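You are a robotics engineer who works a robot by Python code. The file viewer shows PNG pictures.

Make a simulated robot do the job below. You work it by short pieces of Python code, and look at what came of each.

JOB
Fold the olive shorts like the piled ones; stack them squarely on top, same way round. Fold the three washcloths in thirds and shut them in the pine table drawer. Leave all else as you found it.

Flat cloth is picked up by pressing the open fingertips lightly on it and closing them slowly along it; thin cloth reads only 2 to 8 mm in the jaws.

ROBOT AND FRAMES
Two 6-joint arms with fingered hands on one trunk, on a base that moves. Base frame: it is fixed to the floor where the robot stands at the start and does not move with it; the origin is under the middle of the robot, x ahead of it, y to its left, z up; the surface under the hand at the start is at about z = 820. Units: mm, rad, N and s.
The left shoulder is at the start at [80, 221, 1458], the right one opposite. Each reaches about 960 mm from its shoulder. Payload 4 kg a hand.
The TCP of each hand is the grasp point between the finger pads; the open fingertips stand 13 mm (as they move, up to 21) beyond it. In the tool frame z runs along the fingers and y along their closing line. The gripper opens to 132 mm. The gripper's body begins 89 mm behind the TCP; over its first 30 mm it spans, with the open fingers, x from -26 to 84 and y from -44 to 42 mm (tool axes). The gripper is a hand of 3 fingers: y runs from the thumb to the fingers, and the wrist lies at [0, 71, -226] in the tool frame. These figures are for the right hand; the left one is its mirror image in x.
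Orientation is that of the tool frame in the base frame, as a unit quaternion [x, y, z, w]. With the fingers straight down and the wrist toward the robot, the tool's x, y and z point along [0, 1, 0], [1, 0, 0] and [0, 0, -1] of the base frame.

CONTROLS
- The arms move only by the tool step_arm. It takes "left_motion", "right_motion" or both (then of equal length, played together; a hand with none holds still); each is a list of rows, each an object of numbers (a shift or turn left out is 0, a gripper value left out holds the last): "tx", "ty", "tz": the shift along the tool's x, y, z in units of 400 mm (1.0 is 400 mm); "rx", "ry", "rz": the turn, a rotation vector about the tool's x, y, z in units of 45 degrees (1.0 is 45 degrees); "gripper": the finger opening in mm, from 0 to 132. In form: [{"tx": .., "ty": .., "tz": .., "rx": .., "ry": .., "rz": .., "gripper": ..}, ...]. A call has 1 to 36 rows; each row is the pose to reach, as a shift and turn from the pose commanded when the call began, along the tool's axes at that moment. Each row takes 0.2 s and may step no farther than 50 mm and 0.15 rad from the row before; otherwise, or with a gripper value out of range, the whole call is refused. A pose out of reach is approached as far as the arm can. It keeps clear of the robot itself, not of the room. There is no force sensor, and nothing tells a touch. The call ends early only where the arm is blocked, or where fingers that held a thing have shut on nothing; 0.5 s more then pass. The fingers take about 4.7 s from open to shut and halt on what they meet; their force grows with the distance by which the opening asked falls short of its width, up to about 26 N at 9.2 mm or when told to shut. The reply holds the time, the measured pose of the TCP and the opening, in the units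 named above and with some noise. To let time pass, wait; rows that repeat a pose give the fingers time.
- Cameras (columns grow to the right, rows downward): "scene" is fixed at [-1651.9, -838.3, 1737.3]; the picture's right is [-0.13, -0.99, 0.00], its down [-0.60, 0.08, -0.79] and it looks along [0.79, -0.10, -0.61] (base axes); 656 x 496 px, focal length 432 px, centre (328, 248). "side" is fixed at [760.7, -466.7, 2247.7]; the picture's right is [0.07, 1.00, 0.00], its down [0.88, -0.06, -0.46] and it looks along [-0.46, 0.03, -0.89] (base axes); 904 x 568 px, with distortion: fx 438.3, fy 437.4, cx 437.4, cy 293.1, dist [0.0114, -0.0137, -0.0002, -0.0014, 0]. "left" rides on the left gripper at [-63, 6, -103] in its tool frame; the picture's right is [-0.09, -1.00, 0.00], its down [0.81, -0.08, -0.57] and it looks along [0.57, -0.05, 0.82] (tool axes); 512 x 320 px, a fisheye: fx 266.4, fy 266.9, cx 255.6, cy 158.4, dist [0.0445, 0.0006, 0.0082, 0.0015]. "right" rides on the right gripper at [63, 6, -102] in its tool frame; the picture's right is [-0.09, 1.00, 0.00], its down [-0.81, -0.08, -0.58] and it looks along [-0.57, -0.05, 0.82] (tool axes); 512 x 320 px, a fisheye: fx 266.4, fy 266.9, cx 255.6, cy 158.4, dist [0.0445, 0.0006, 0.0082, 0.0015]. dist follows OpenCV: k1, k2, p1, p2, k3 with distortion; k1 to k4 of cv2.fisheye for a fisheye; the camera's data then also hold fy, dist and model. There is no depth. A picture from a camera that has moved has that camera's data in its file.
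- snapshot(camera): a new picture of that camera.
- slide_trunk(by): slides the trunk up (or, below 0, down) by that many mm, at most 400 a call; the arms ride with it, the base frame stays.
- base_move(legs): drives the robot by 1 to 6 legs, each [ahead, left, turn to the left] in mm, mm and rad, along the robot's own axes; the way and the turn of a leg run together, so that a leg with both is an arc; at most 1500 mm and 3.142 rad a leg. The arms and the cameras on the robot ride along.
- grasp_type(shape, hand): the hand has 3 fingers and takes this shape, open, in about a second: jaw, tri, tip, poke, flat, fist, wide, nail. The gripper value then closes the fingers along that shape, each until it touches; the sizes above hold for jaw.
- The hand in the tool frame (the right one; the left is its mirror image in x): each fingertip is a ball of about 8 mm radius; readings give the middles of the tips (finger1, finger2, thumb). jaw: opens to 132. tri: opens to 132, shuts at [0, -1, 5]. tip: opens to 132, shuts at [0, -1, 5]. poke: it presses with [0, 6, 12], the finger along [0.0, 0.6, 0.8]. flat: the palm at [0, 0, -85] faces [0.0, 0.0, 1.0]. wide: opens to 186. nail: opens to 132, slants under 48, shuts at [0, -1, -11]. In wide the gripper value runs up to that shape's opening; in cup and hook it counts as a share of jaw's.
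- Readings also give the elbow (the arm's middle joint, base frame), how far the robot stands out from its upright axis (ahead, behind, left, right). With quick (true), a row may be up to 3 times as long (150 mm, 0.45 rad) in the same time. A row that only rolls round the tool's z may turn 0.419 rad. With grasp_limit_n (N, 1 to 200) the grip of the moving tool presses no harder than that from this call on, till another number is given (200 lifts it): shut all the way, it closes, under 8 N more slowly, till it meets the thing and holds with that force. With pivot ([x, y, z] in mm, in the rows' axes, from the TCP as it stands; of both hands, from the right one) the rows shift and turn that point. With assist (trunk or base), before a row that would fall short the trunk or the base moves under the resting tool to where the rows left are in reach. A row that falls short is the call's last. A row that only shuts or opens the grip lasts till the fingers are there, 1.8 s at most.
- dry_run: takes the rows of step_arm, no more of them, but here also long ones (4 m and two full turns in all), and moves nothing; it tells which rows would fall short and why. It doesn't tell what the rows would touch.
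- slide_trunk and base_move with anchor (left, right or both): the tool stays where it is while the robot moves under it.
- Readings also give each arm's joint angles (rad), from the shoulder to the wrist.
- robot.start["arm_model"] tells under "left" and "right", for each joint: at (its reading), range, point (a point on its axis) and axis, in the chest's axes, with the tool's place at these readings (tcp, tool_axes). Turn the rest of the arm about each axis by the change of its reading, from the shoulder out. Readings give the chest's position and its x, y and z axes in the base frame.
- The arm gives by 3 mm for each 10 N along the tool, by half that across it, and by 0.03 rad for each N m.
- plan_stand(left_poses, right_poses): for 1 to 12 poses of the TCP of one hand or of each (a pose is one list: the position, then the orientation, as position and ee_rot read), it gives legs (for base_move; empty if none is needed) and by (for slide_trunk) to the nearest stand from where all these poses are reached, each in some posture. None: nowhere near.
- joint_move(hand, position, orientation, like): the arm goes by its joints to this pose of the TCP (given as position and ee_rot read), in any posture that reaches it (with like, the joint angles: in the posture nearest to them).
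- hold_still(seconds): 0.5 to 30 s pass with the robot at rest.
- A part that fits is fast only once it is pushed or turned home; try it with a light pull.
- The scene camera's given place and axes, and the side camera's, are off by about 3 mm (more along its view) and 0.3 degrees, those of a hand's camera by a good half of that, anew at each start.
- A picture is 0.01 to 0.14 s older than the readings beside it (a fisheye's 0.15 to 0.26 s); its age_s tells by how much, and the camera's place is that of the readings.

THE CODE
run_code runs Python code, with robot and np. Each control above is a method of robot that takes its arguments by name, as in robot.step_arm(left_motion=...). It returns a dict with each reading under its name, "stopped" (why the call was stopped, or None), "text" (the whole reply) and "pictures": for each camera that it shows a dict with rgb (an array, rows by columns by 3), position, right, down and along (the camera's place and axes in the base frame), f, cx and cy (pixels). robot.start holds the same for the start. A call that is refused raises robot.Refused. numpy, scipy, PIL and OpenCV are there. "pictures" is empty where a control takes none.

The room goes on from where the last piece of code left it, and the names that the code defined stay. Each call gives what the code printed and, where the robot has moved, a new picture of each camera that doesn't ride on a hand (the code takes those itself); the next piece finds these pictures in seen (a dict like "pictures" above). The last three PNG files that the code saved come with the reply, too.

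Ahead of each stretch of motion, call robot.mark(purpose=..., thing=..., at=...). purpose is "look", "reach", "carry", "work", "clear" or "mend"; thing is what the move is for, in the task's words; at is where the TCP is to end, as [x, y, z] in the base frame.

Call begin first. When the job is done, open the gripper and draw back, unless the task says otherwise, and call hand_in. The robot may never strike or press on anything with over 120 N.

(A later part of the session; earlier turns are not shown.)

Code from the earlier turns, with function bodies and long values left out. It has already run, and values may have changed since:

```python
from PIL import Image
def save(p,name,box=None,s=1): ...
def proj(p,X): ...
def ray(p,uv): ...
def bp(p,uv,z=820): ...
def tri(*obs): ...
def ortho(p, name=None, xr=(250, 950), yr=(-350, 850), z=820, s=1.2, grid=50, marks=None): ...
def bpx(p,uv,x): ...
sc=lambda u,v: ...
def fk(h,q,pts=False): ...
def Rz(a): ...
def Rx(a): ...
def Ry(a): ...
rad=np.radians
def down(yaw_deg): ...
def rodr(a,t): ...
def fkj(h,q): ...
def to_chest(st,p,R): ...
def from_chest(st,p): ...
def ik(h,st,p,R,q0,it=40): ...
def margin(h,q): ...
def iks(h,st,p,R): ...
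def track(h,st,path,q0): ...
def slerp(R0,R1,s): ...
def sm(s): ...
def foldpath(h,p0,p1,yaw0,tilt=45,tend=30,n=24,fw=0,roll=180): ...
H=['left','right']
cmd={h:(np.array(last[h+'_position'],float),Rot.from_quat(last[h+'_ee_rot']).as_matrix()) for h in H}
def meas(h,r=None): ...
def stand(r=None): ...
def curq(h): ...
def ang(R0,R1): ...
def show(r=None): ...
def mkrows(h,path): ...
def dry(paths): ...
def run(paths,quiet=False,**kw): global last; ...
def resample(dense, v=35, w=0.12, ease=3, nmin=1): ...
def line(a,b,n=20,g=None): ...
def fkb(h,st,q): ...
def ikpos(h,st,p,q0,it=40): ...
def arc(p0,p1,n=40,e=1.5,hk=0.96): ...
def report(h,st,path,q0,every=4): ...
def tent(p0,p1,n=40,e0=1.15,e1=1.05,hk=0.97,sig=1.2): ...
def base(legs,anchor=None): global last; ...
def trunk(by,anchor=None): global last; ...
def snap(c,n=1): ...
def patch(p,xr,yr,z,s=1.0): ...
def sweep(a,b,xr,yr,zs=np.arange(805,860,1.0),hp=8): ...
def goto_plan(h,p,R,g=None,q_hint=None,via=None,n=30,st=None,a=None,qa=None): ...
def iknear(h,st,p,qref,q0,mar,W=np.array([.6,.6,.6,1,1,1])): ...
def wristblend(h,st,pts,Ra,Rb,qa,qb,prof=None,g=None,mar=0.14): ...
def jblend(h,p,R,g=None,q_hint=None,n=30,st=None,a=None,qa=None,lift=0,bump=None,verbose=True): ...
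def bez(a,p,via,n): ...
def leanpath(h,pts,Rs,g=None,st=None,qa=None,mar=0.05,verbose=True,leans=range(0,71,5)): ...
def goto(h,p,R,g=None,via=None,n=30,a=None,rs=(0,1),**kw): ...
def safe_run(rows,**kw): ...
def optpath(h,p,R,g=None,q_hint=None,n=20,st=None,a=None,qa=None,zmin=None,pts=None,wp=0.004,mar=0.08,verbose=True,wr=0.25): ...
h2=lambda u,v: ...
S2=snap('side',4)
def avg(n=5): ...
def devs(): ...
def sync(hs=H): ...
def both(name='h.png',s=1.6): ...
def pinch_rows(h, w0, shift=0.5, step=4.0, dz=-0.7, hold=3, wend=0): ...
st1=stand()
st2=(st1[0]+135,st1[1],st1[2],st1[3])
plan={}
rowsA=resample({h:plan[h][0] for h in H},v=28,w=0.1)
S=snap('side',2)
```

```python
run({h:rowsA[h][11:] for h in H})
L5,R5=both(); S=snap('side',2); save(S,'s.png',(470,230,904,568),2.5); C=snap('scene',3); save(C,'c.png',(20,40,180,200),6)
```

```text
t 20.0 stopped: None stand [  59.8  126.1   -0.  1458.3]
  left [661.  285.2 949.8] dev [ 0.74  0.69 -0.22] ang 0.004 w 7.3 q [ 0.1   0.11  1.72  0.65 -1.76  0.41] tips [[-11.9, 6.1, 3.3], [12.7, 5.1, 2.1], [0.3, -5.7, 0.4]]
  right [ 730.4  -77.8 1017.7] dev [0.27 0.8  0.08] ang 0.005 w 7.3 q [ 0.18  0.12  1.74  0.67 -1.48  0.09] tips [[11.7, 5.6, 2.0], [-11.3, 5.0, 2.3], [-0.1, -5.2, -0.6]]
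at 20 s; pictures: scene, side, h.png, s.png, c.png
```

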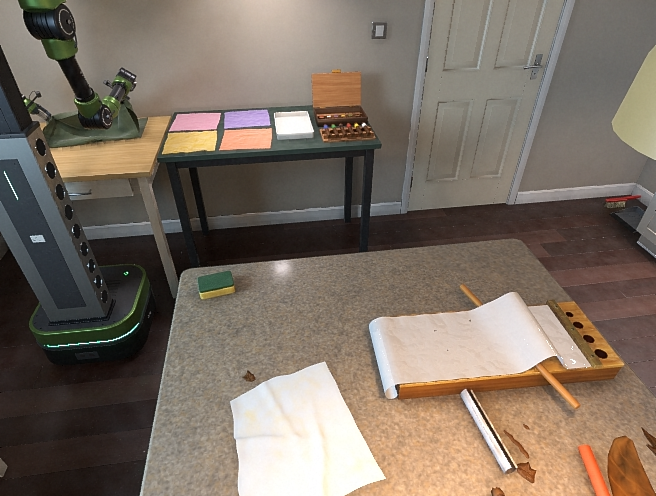

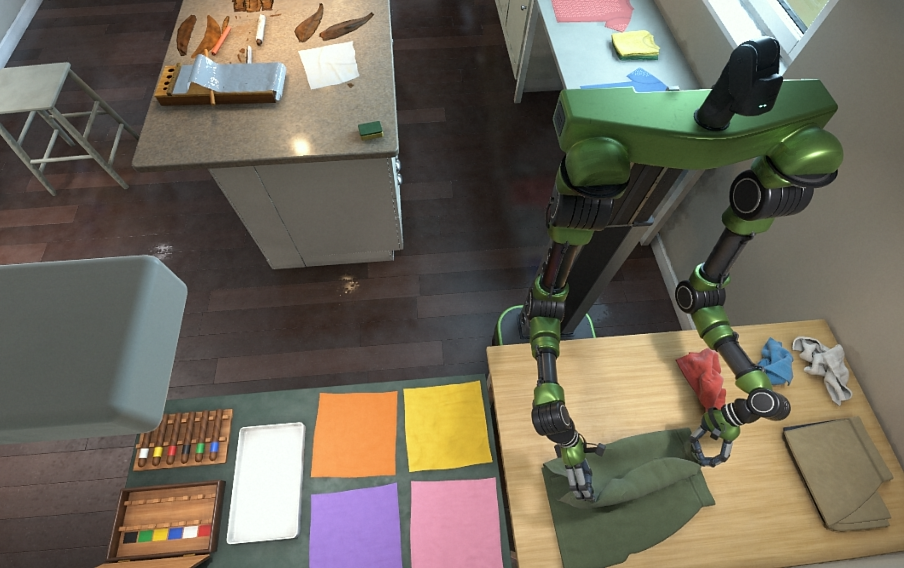

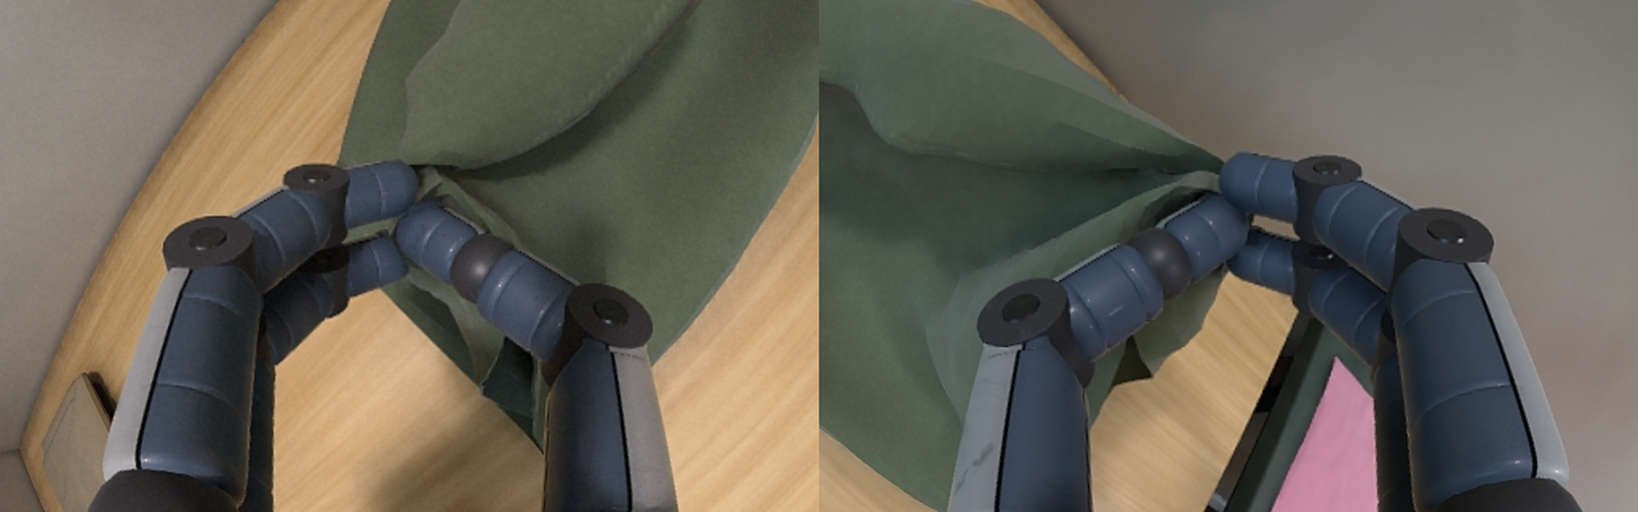

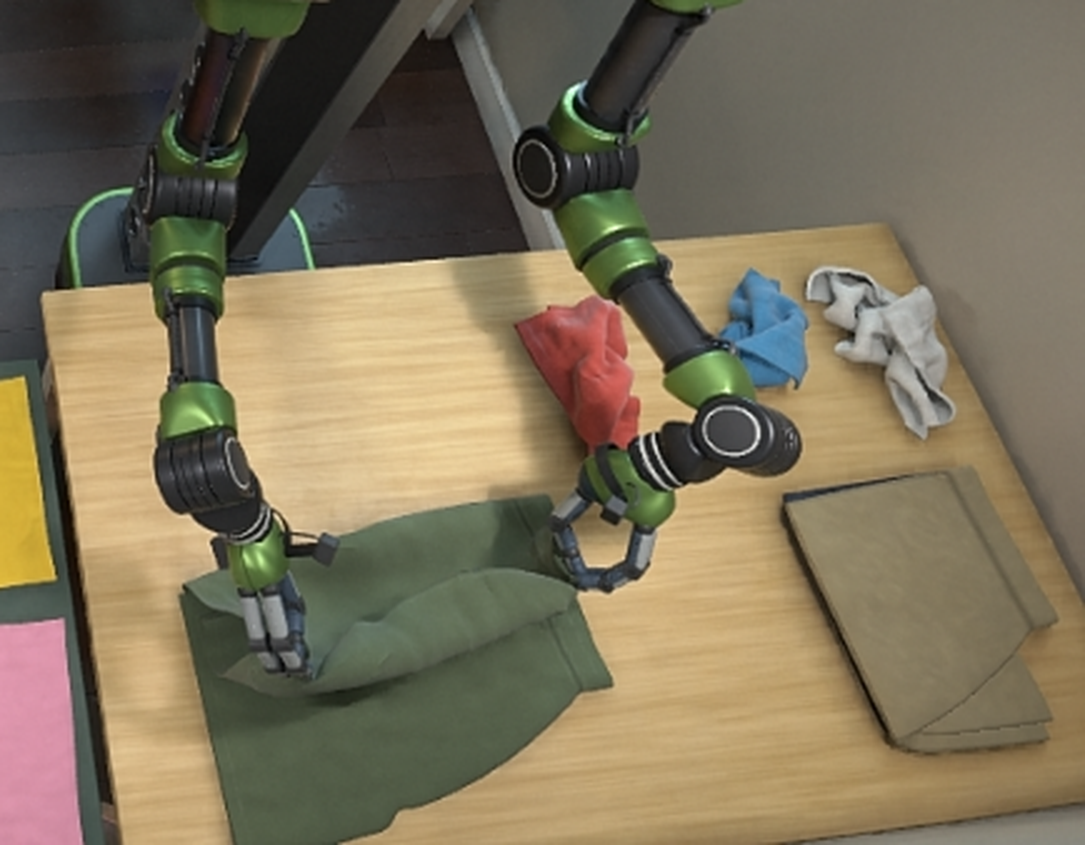

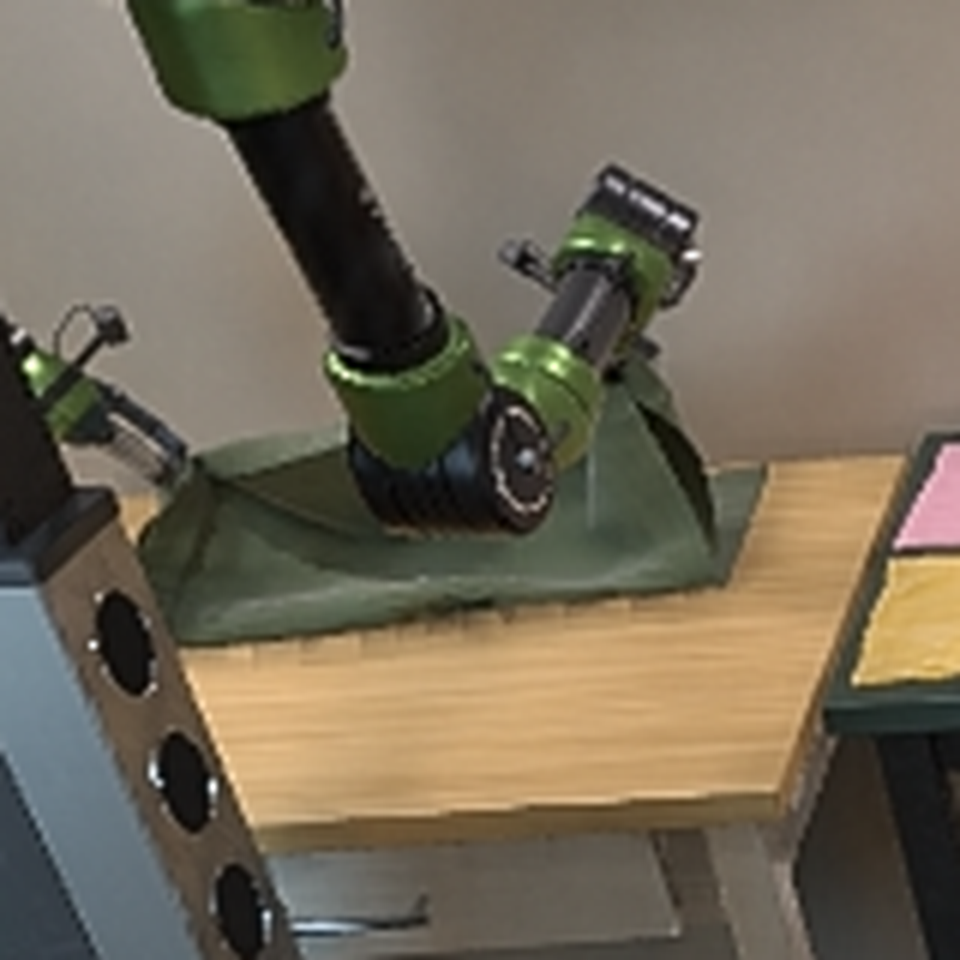

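```python
base([[135,0,0]],anchor='both')
B={}
for h in H:
    b=plan[h][1]; d=cmd[h][0]-b[0][0]; D=cmd[h][1]@b[0][1].T; n=len(b)-1
    B[h]=[(w[0]+d*(1-i/n),slerp(D,np.eye(3),i/n)@w[1],None) for i,w in enumerate(b)]
rowsB=resample(B,v=24,w=0.1); print(len(rowsB['left']))
if safe_run(rowsB):
    L5,R5=both(); S=snap('side',2); save(S,'s.png',(470,330,800,568),3.5); C=snap('scene',3); save(C,'c.png',(20,60,180,200),6)
```

```text
t 23.5 stopped: None stand [ 196.6  124.3   -0.  1458.3]
  left [659.9 284.4 950.3] dev [0. 0. 0.] ang 0.0 w 7.3 q [ 0.14 -0.25  2.08  0.66 -1.8   0.38] tips [[-11.9, 6.1, 3.3], [12.7, 5.1, 2.1], [0.3, -5.7, 0.4]]
  right [ 728.8  -79.2 1017.9] dev [0. 0. 0.] ang 0.0 w 7.3 q [ 0.26 -0.23  2.1   0.69 -1.54  0.04] tips [[11.7, 5.6, 2.0], [-11.3, 5.0, 2.3], [-0.1, -5.2, -0.6]]
15
t 27.1 stopped: None stand [ 196.5  124.3   -0.  1458.3]
  left [760.9 290.7 849.8] dev [-0.1  0.7 -0.2] ang 0.006 w 7.0 q [ 0.24  0.17  1.28  1.16 -1.59  1.04] tips [[-11.9, 6.1, 3.3], [12.7, 5.1, 2.1], [0.3, -5.7, 0.4]]
  right [895.9 -69.7 850.3] dev [-0.1  0.3  0.3] ang 0.001 w 7.0 q [ 0.22  0.44  0.85  1.19 -1.32  0.62] tips [[11.6, 6.7, 2.7], [-12.3, 4.2, 1.9], [-0.6, -3.7, -1.1]]
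at 27 s; pictures: scene, side, h.png, s.png, c.png
```

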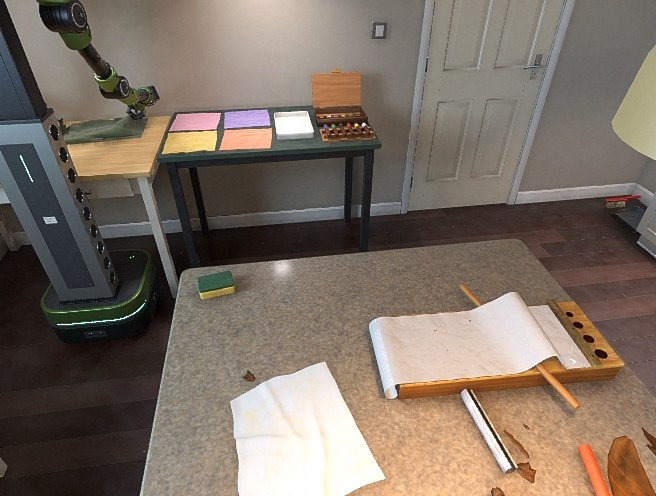

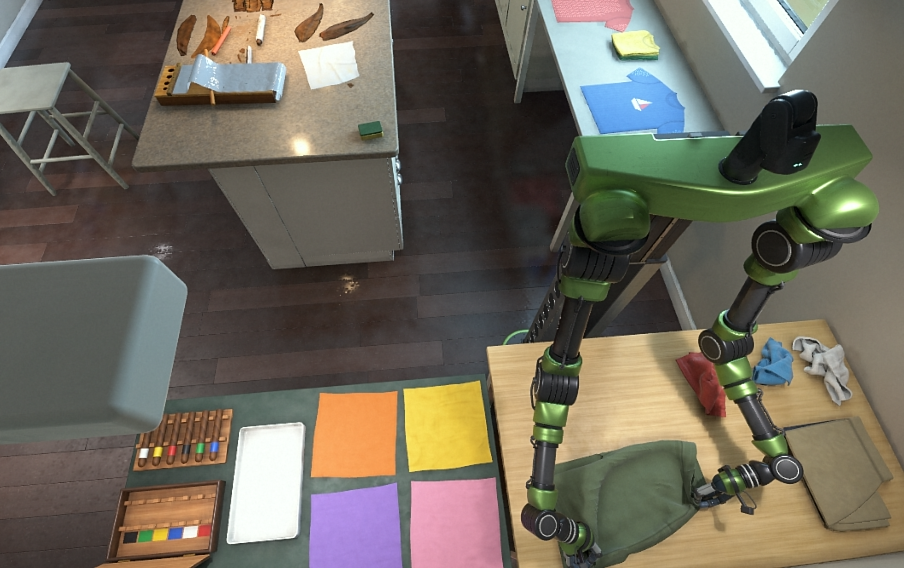

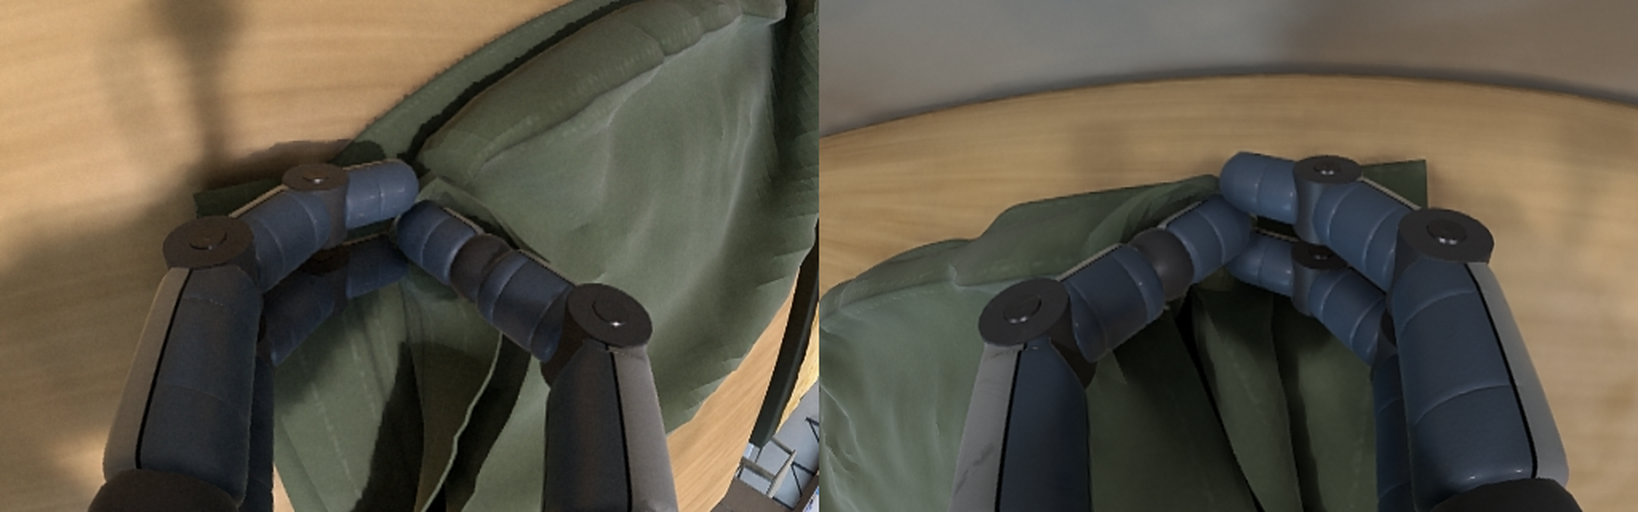

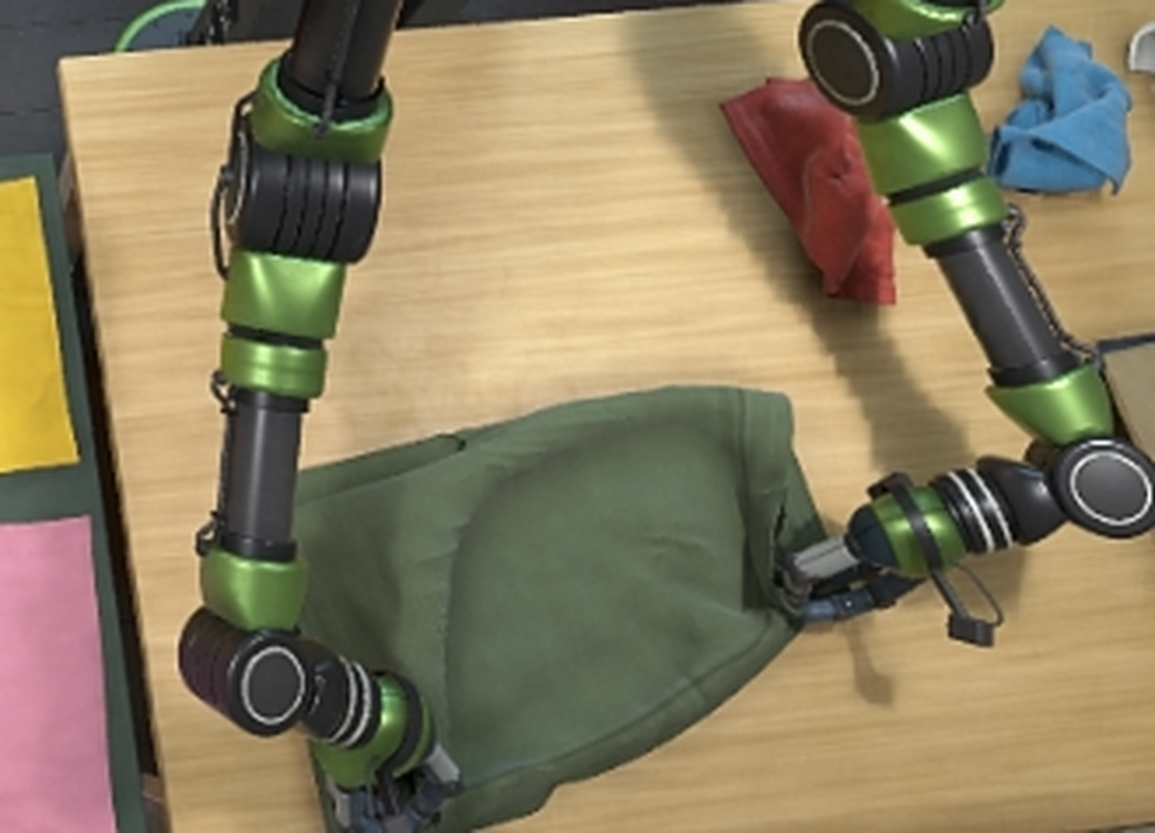

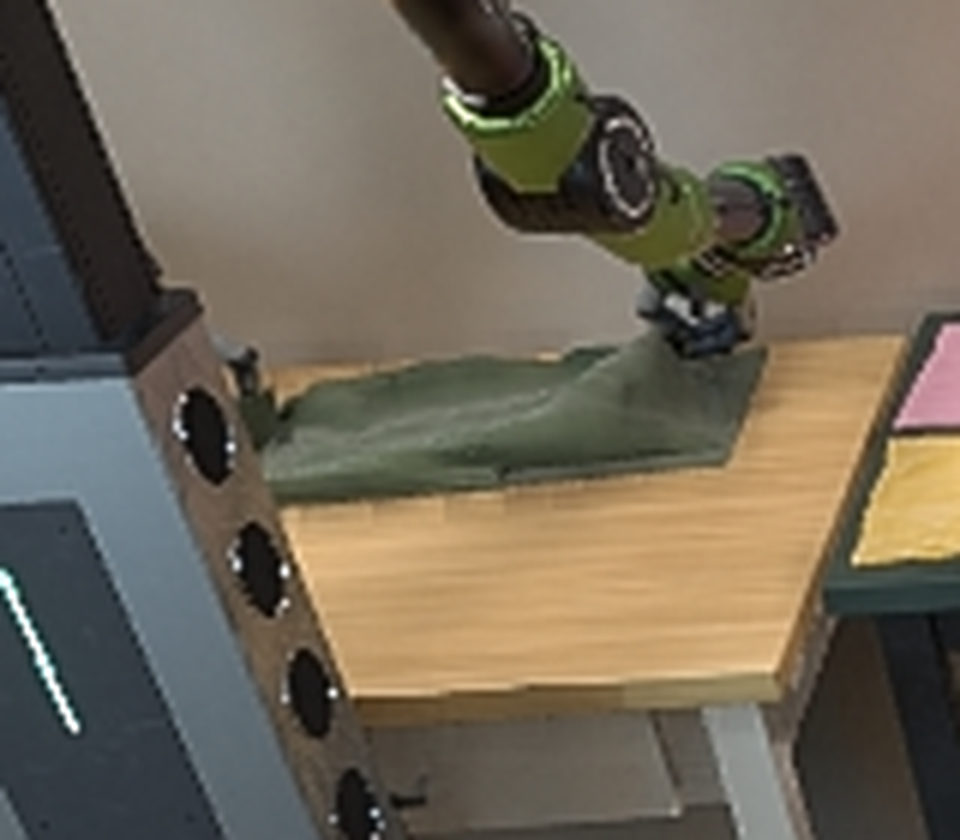

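```python
S=snap('side',4)
a=ortho(S,None,xr=(520,920),yr=(-200,420),s=2,z=828); b=ortho(S2,None,xr=(520,920),yr=(-200,420),s=2,z=826)
Image.fromarray(np.vstack([np.array(a),np.array(b)])).save('o.png')
save(L5,'l.png',None,2.4); save(R5,'r.png',None,2.4)
```

```text
at 27 s; pictures: o.png, l.png, r.png
```

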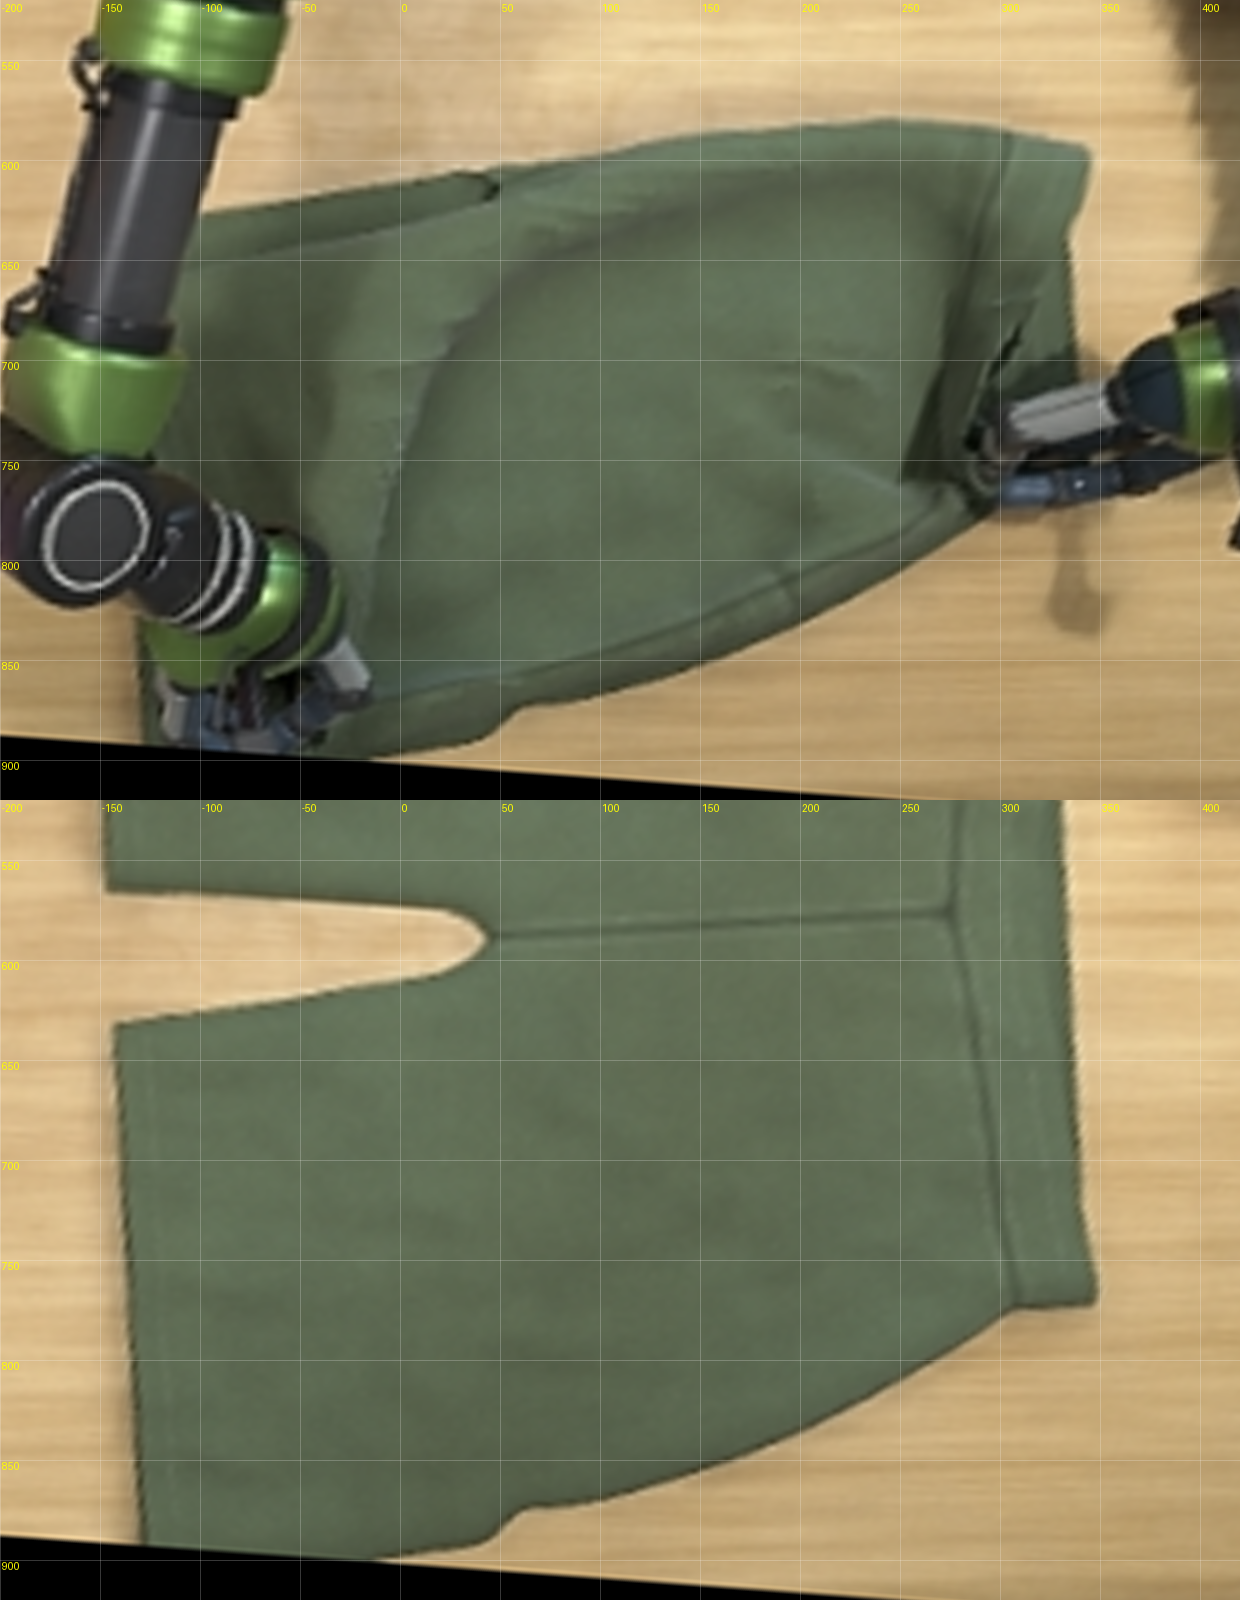

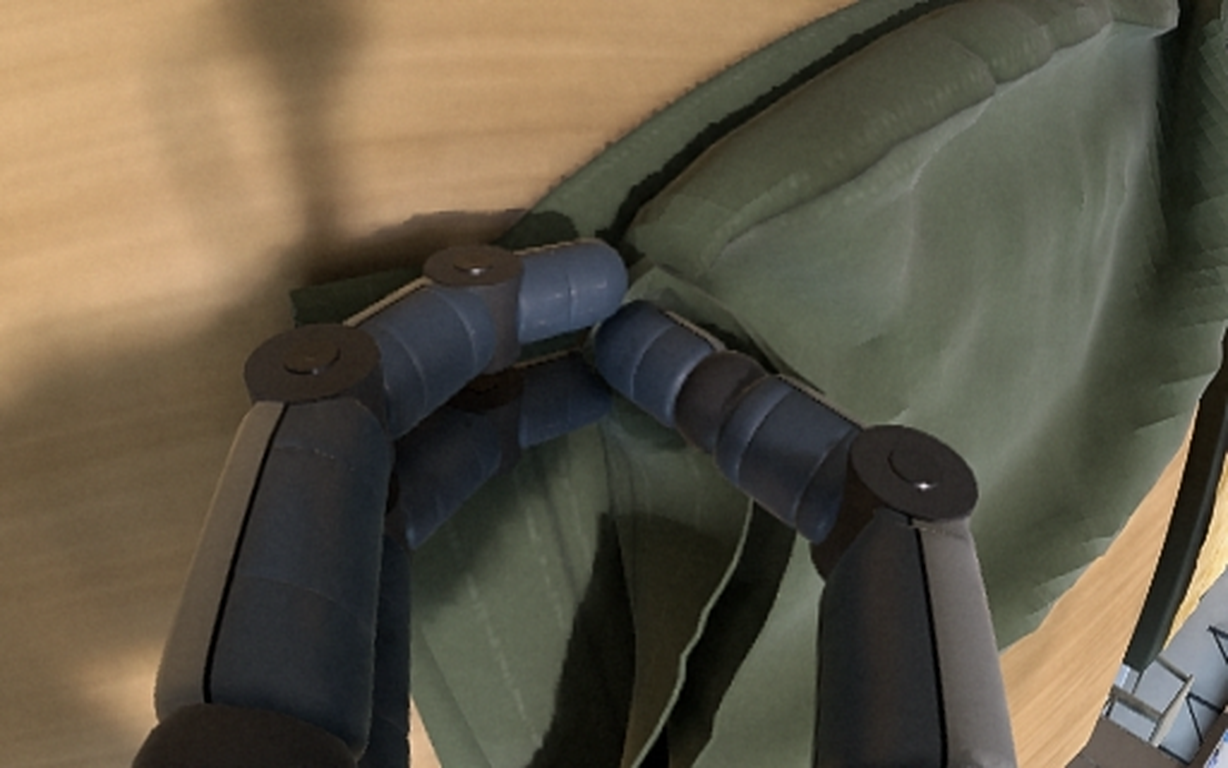

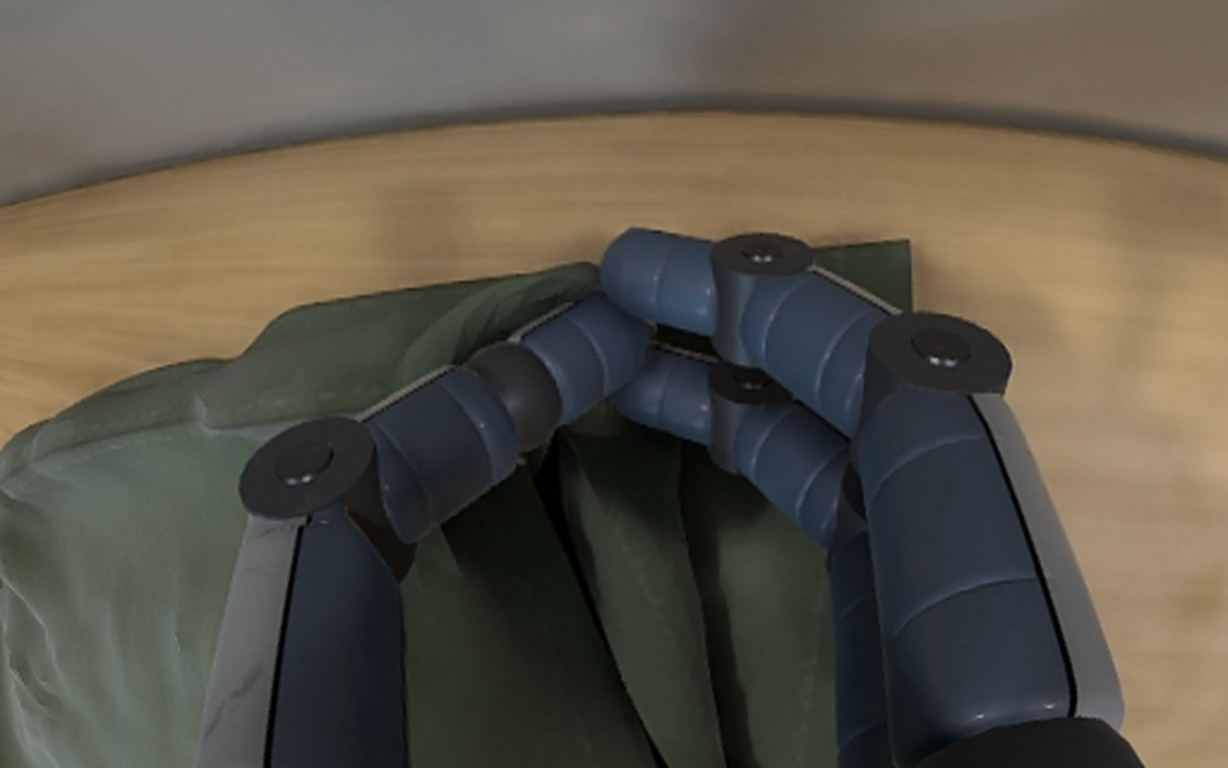

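```python
rows={}
for h,sg,back,up in [('right',-1,14,7),('left',1,8,11)]:
    p,R=cmd[h]; w=[]
    for i in (1,2,3): w.append((p+np.array([-back,sg*6,0])*i/3,R,None))
    p=w[-1][0]
    for i in range(1,8):
        g=5+5*i; w.append((p+R[:,1]*(g-5)/2+np.array([0,0,up*i/7]),R,float(g)))
    p=w[-1][0]
    tail=resample({h:[(x,R,40.) for x in bez(p,p+np.array([6,sg*85,55]),p+np.array([16,sg*65,0]),20)]},v=18,nmin=9)[h]
    rows[h]=w+tail
robot.mark(purpose='clear',thing='olive shorts',at=rows['right'][-1][0].round().tolist())
if safe_run(rows):
    L6,R6=both(); S=snap('side',4); ortho(S,'o.png',xr=(520,920),yr=(-200,420),s=2,z=828);C=snap('scene',3); save(C,'c.png',(20,60,180,200),6)
```

```text
t 31.5 stopped: None stand [ 196.5  124.3   -0.  1458.3]
  left [761.7 397.2 908.4] dev [ 0.17  0.34 -0.65] ang 0.006 w 39.2 q [ 0.46  0.25  1.34  1.15 -1.85  1.08] tips [[-11.5, 27.5, 5.5], [11.8, 27.5, 5.0], [-0.4, -28.8, 3.8]]
  right [ 891.7 -177.8  907.1] dev [ 0.37 -0.16 -0.64] ang 0.004 w 38.4 q [ 0.41  0.48  0.96  1.14 -1.55  0.69] tips [[11.5, 28.2, 6.1], [-12.1, 28.2, 5.5], [-0.2, -28.4, 3.7]]
at 32 s; pictures: scene, side, h.png, o.png, c.png
```

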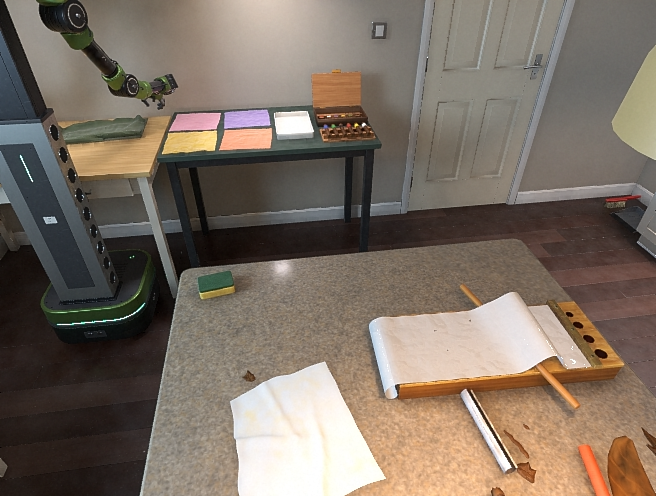

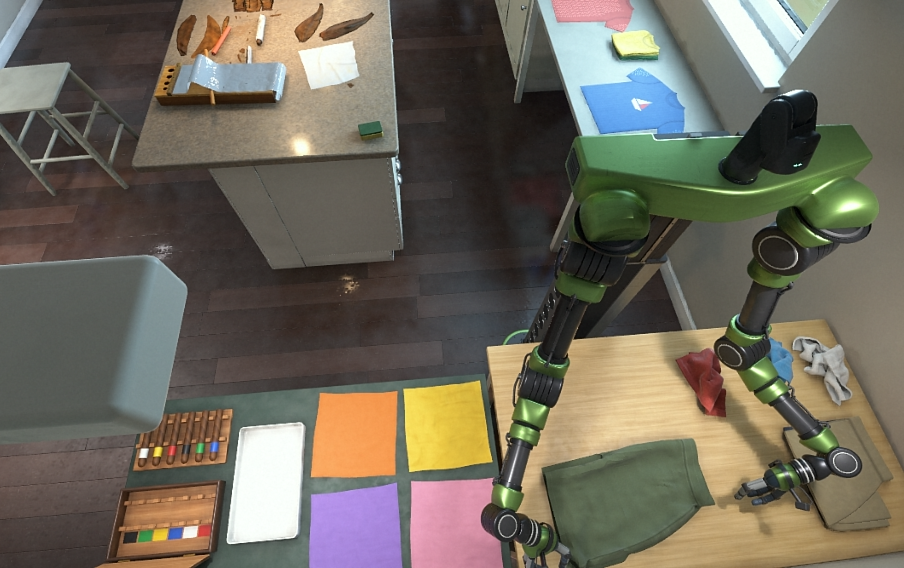

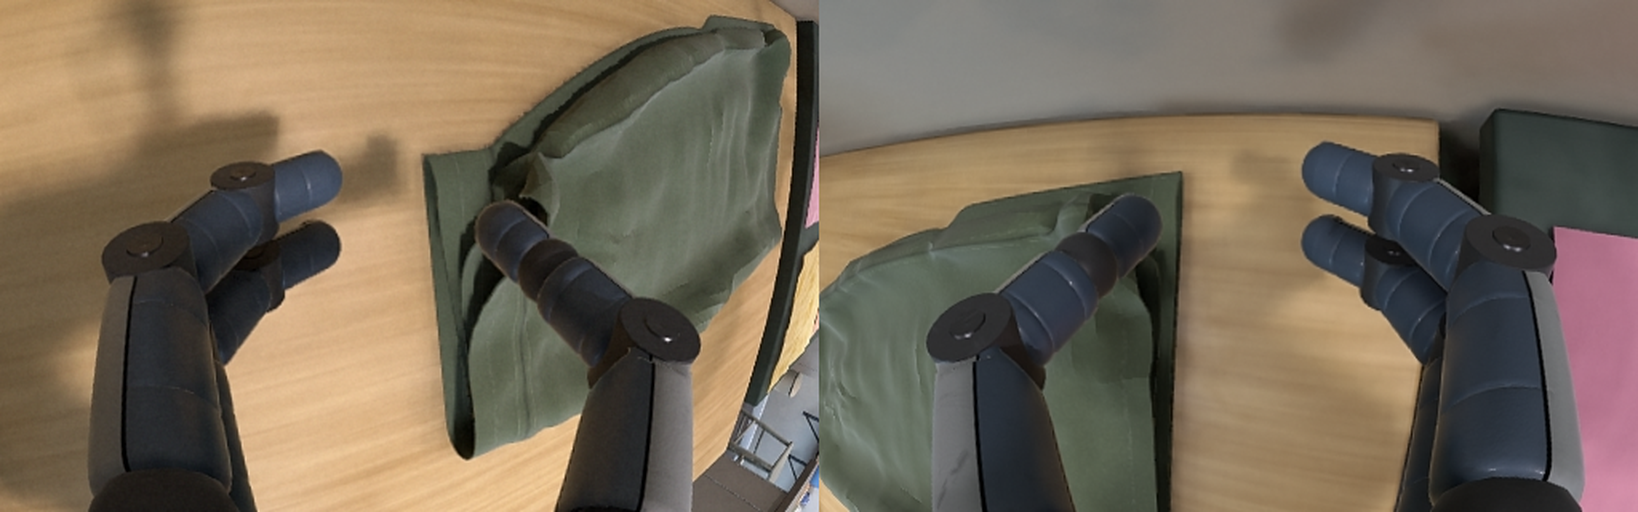

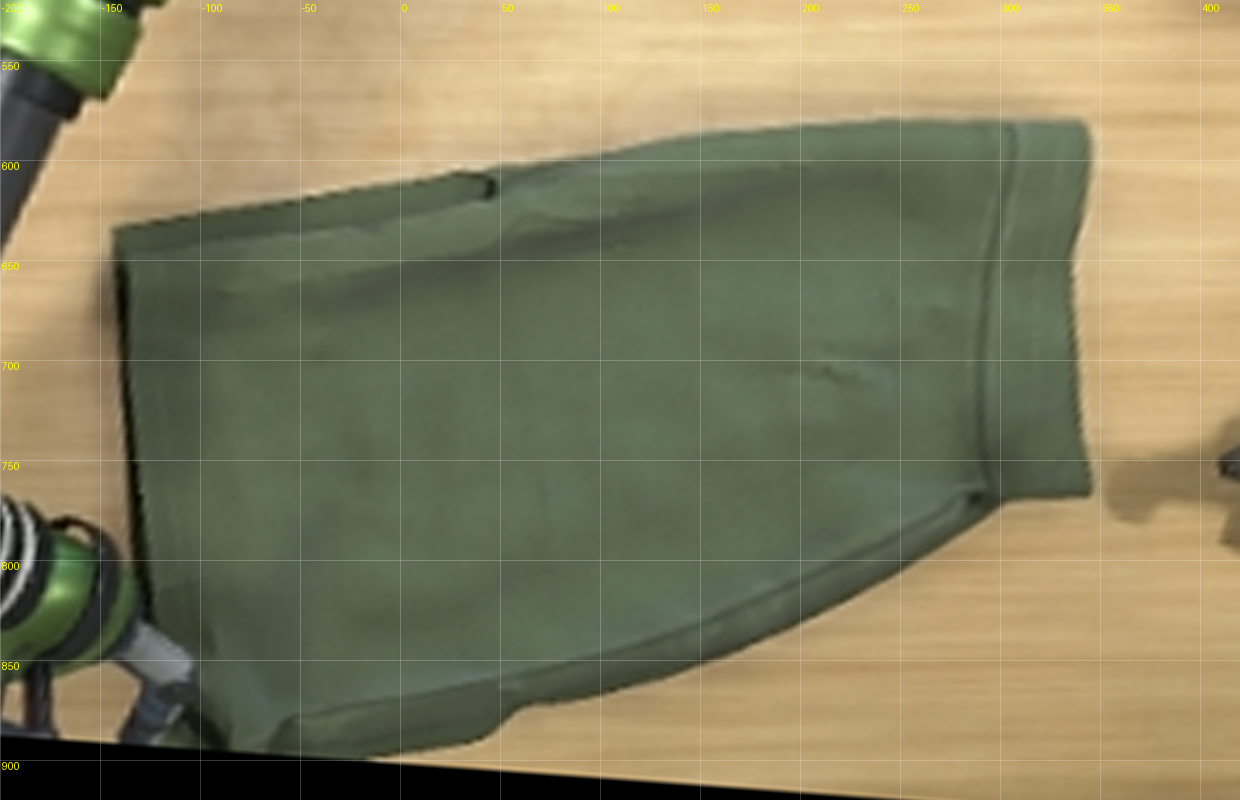

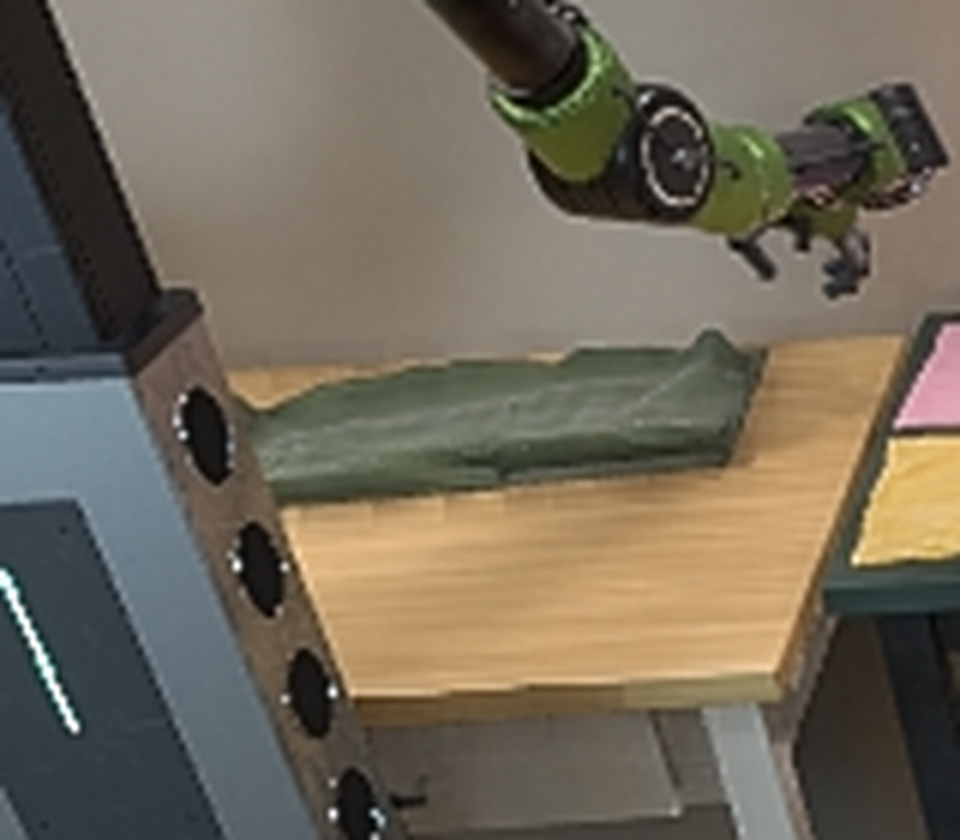

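```python
L6=snap('left',5); R6=snap('right',5)
def bright(p,g=0.7): 
    q=dict(p); q['rgb']=(255*(p['rgb']/255.)**g).astype(np.uint8); return q
save(bright(L6),'l.png',(240,0,512,300),4); save(bright(R6),'r.png',(0,80,260,320),4)
save(bright(S),'s.png',(530,420,730,568),6)
```

```text
at 32 s; pictures: l.png, r.png, s.png
```

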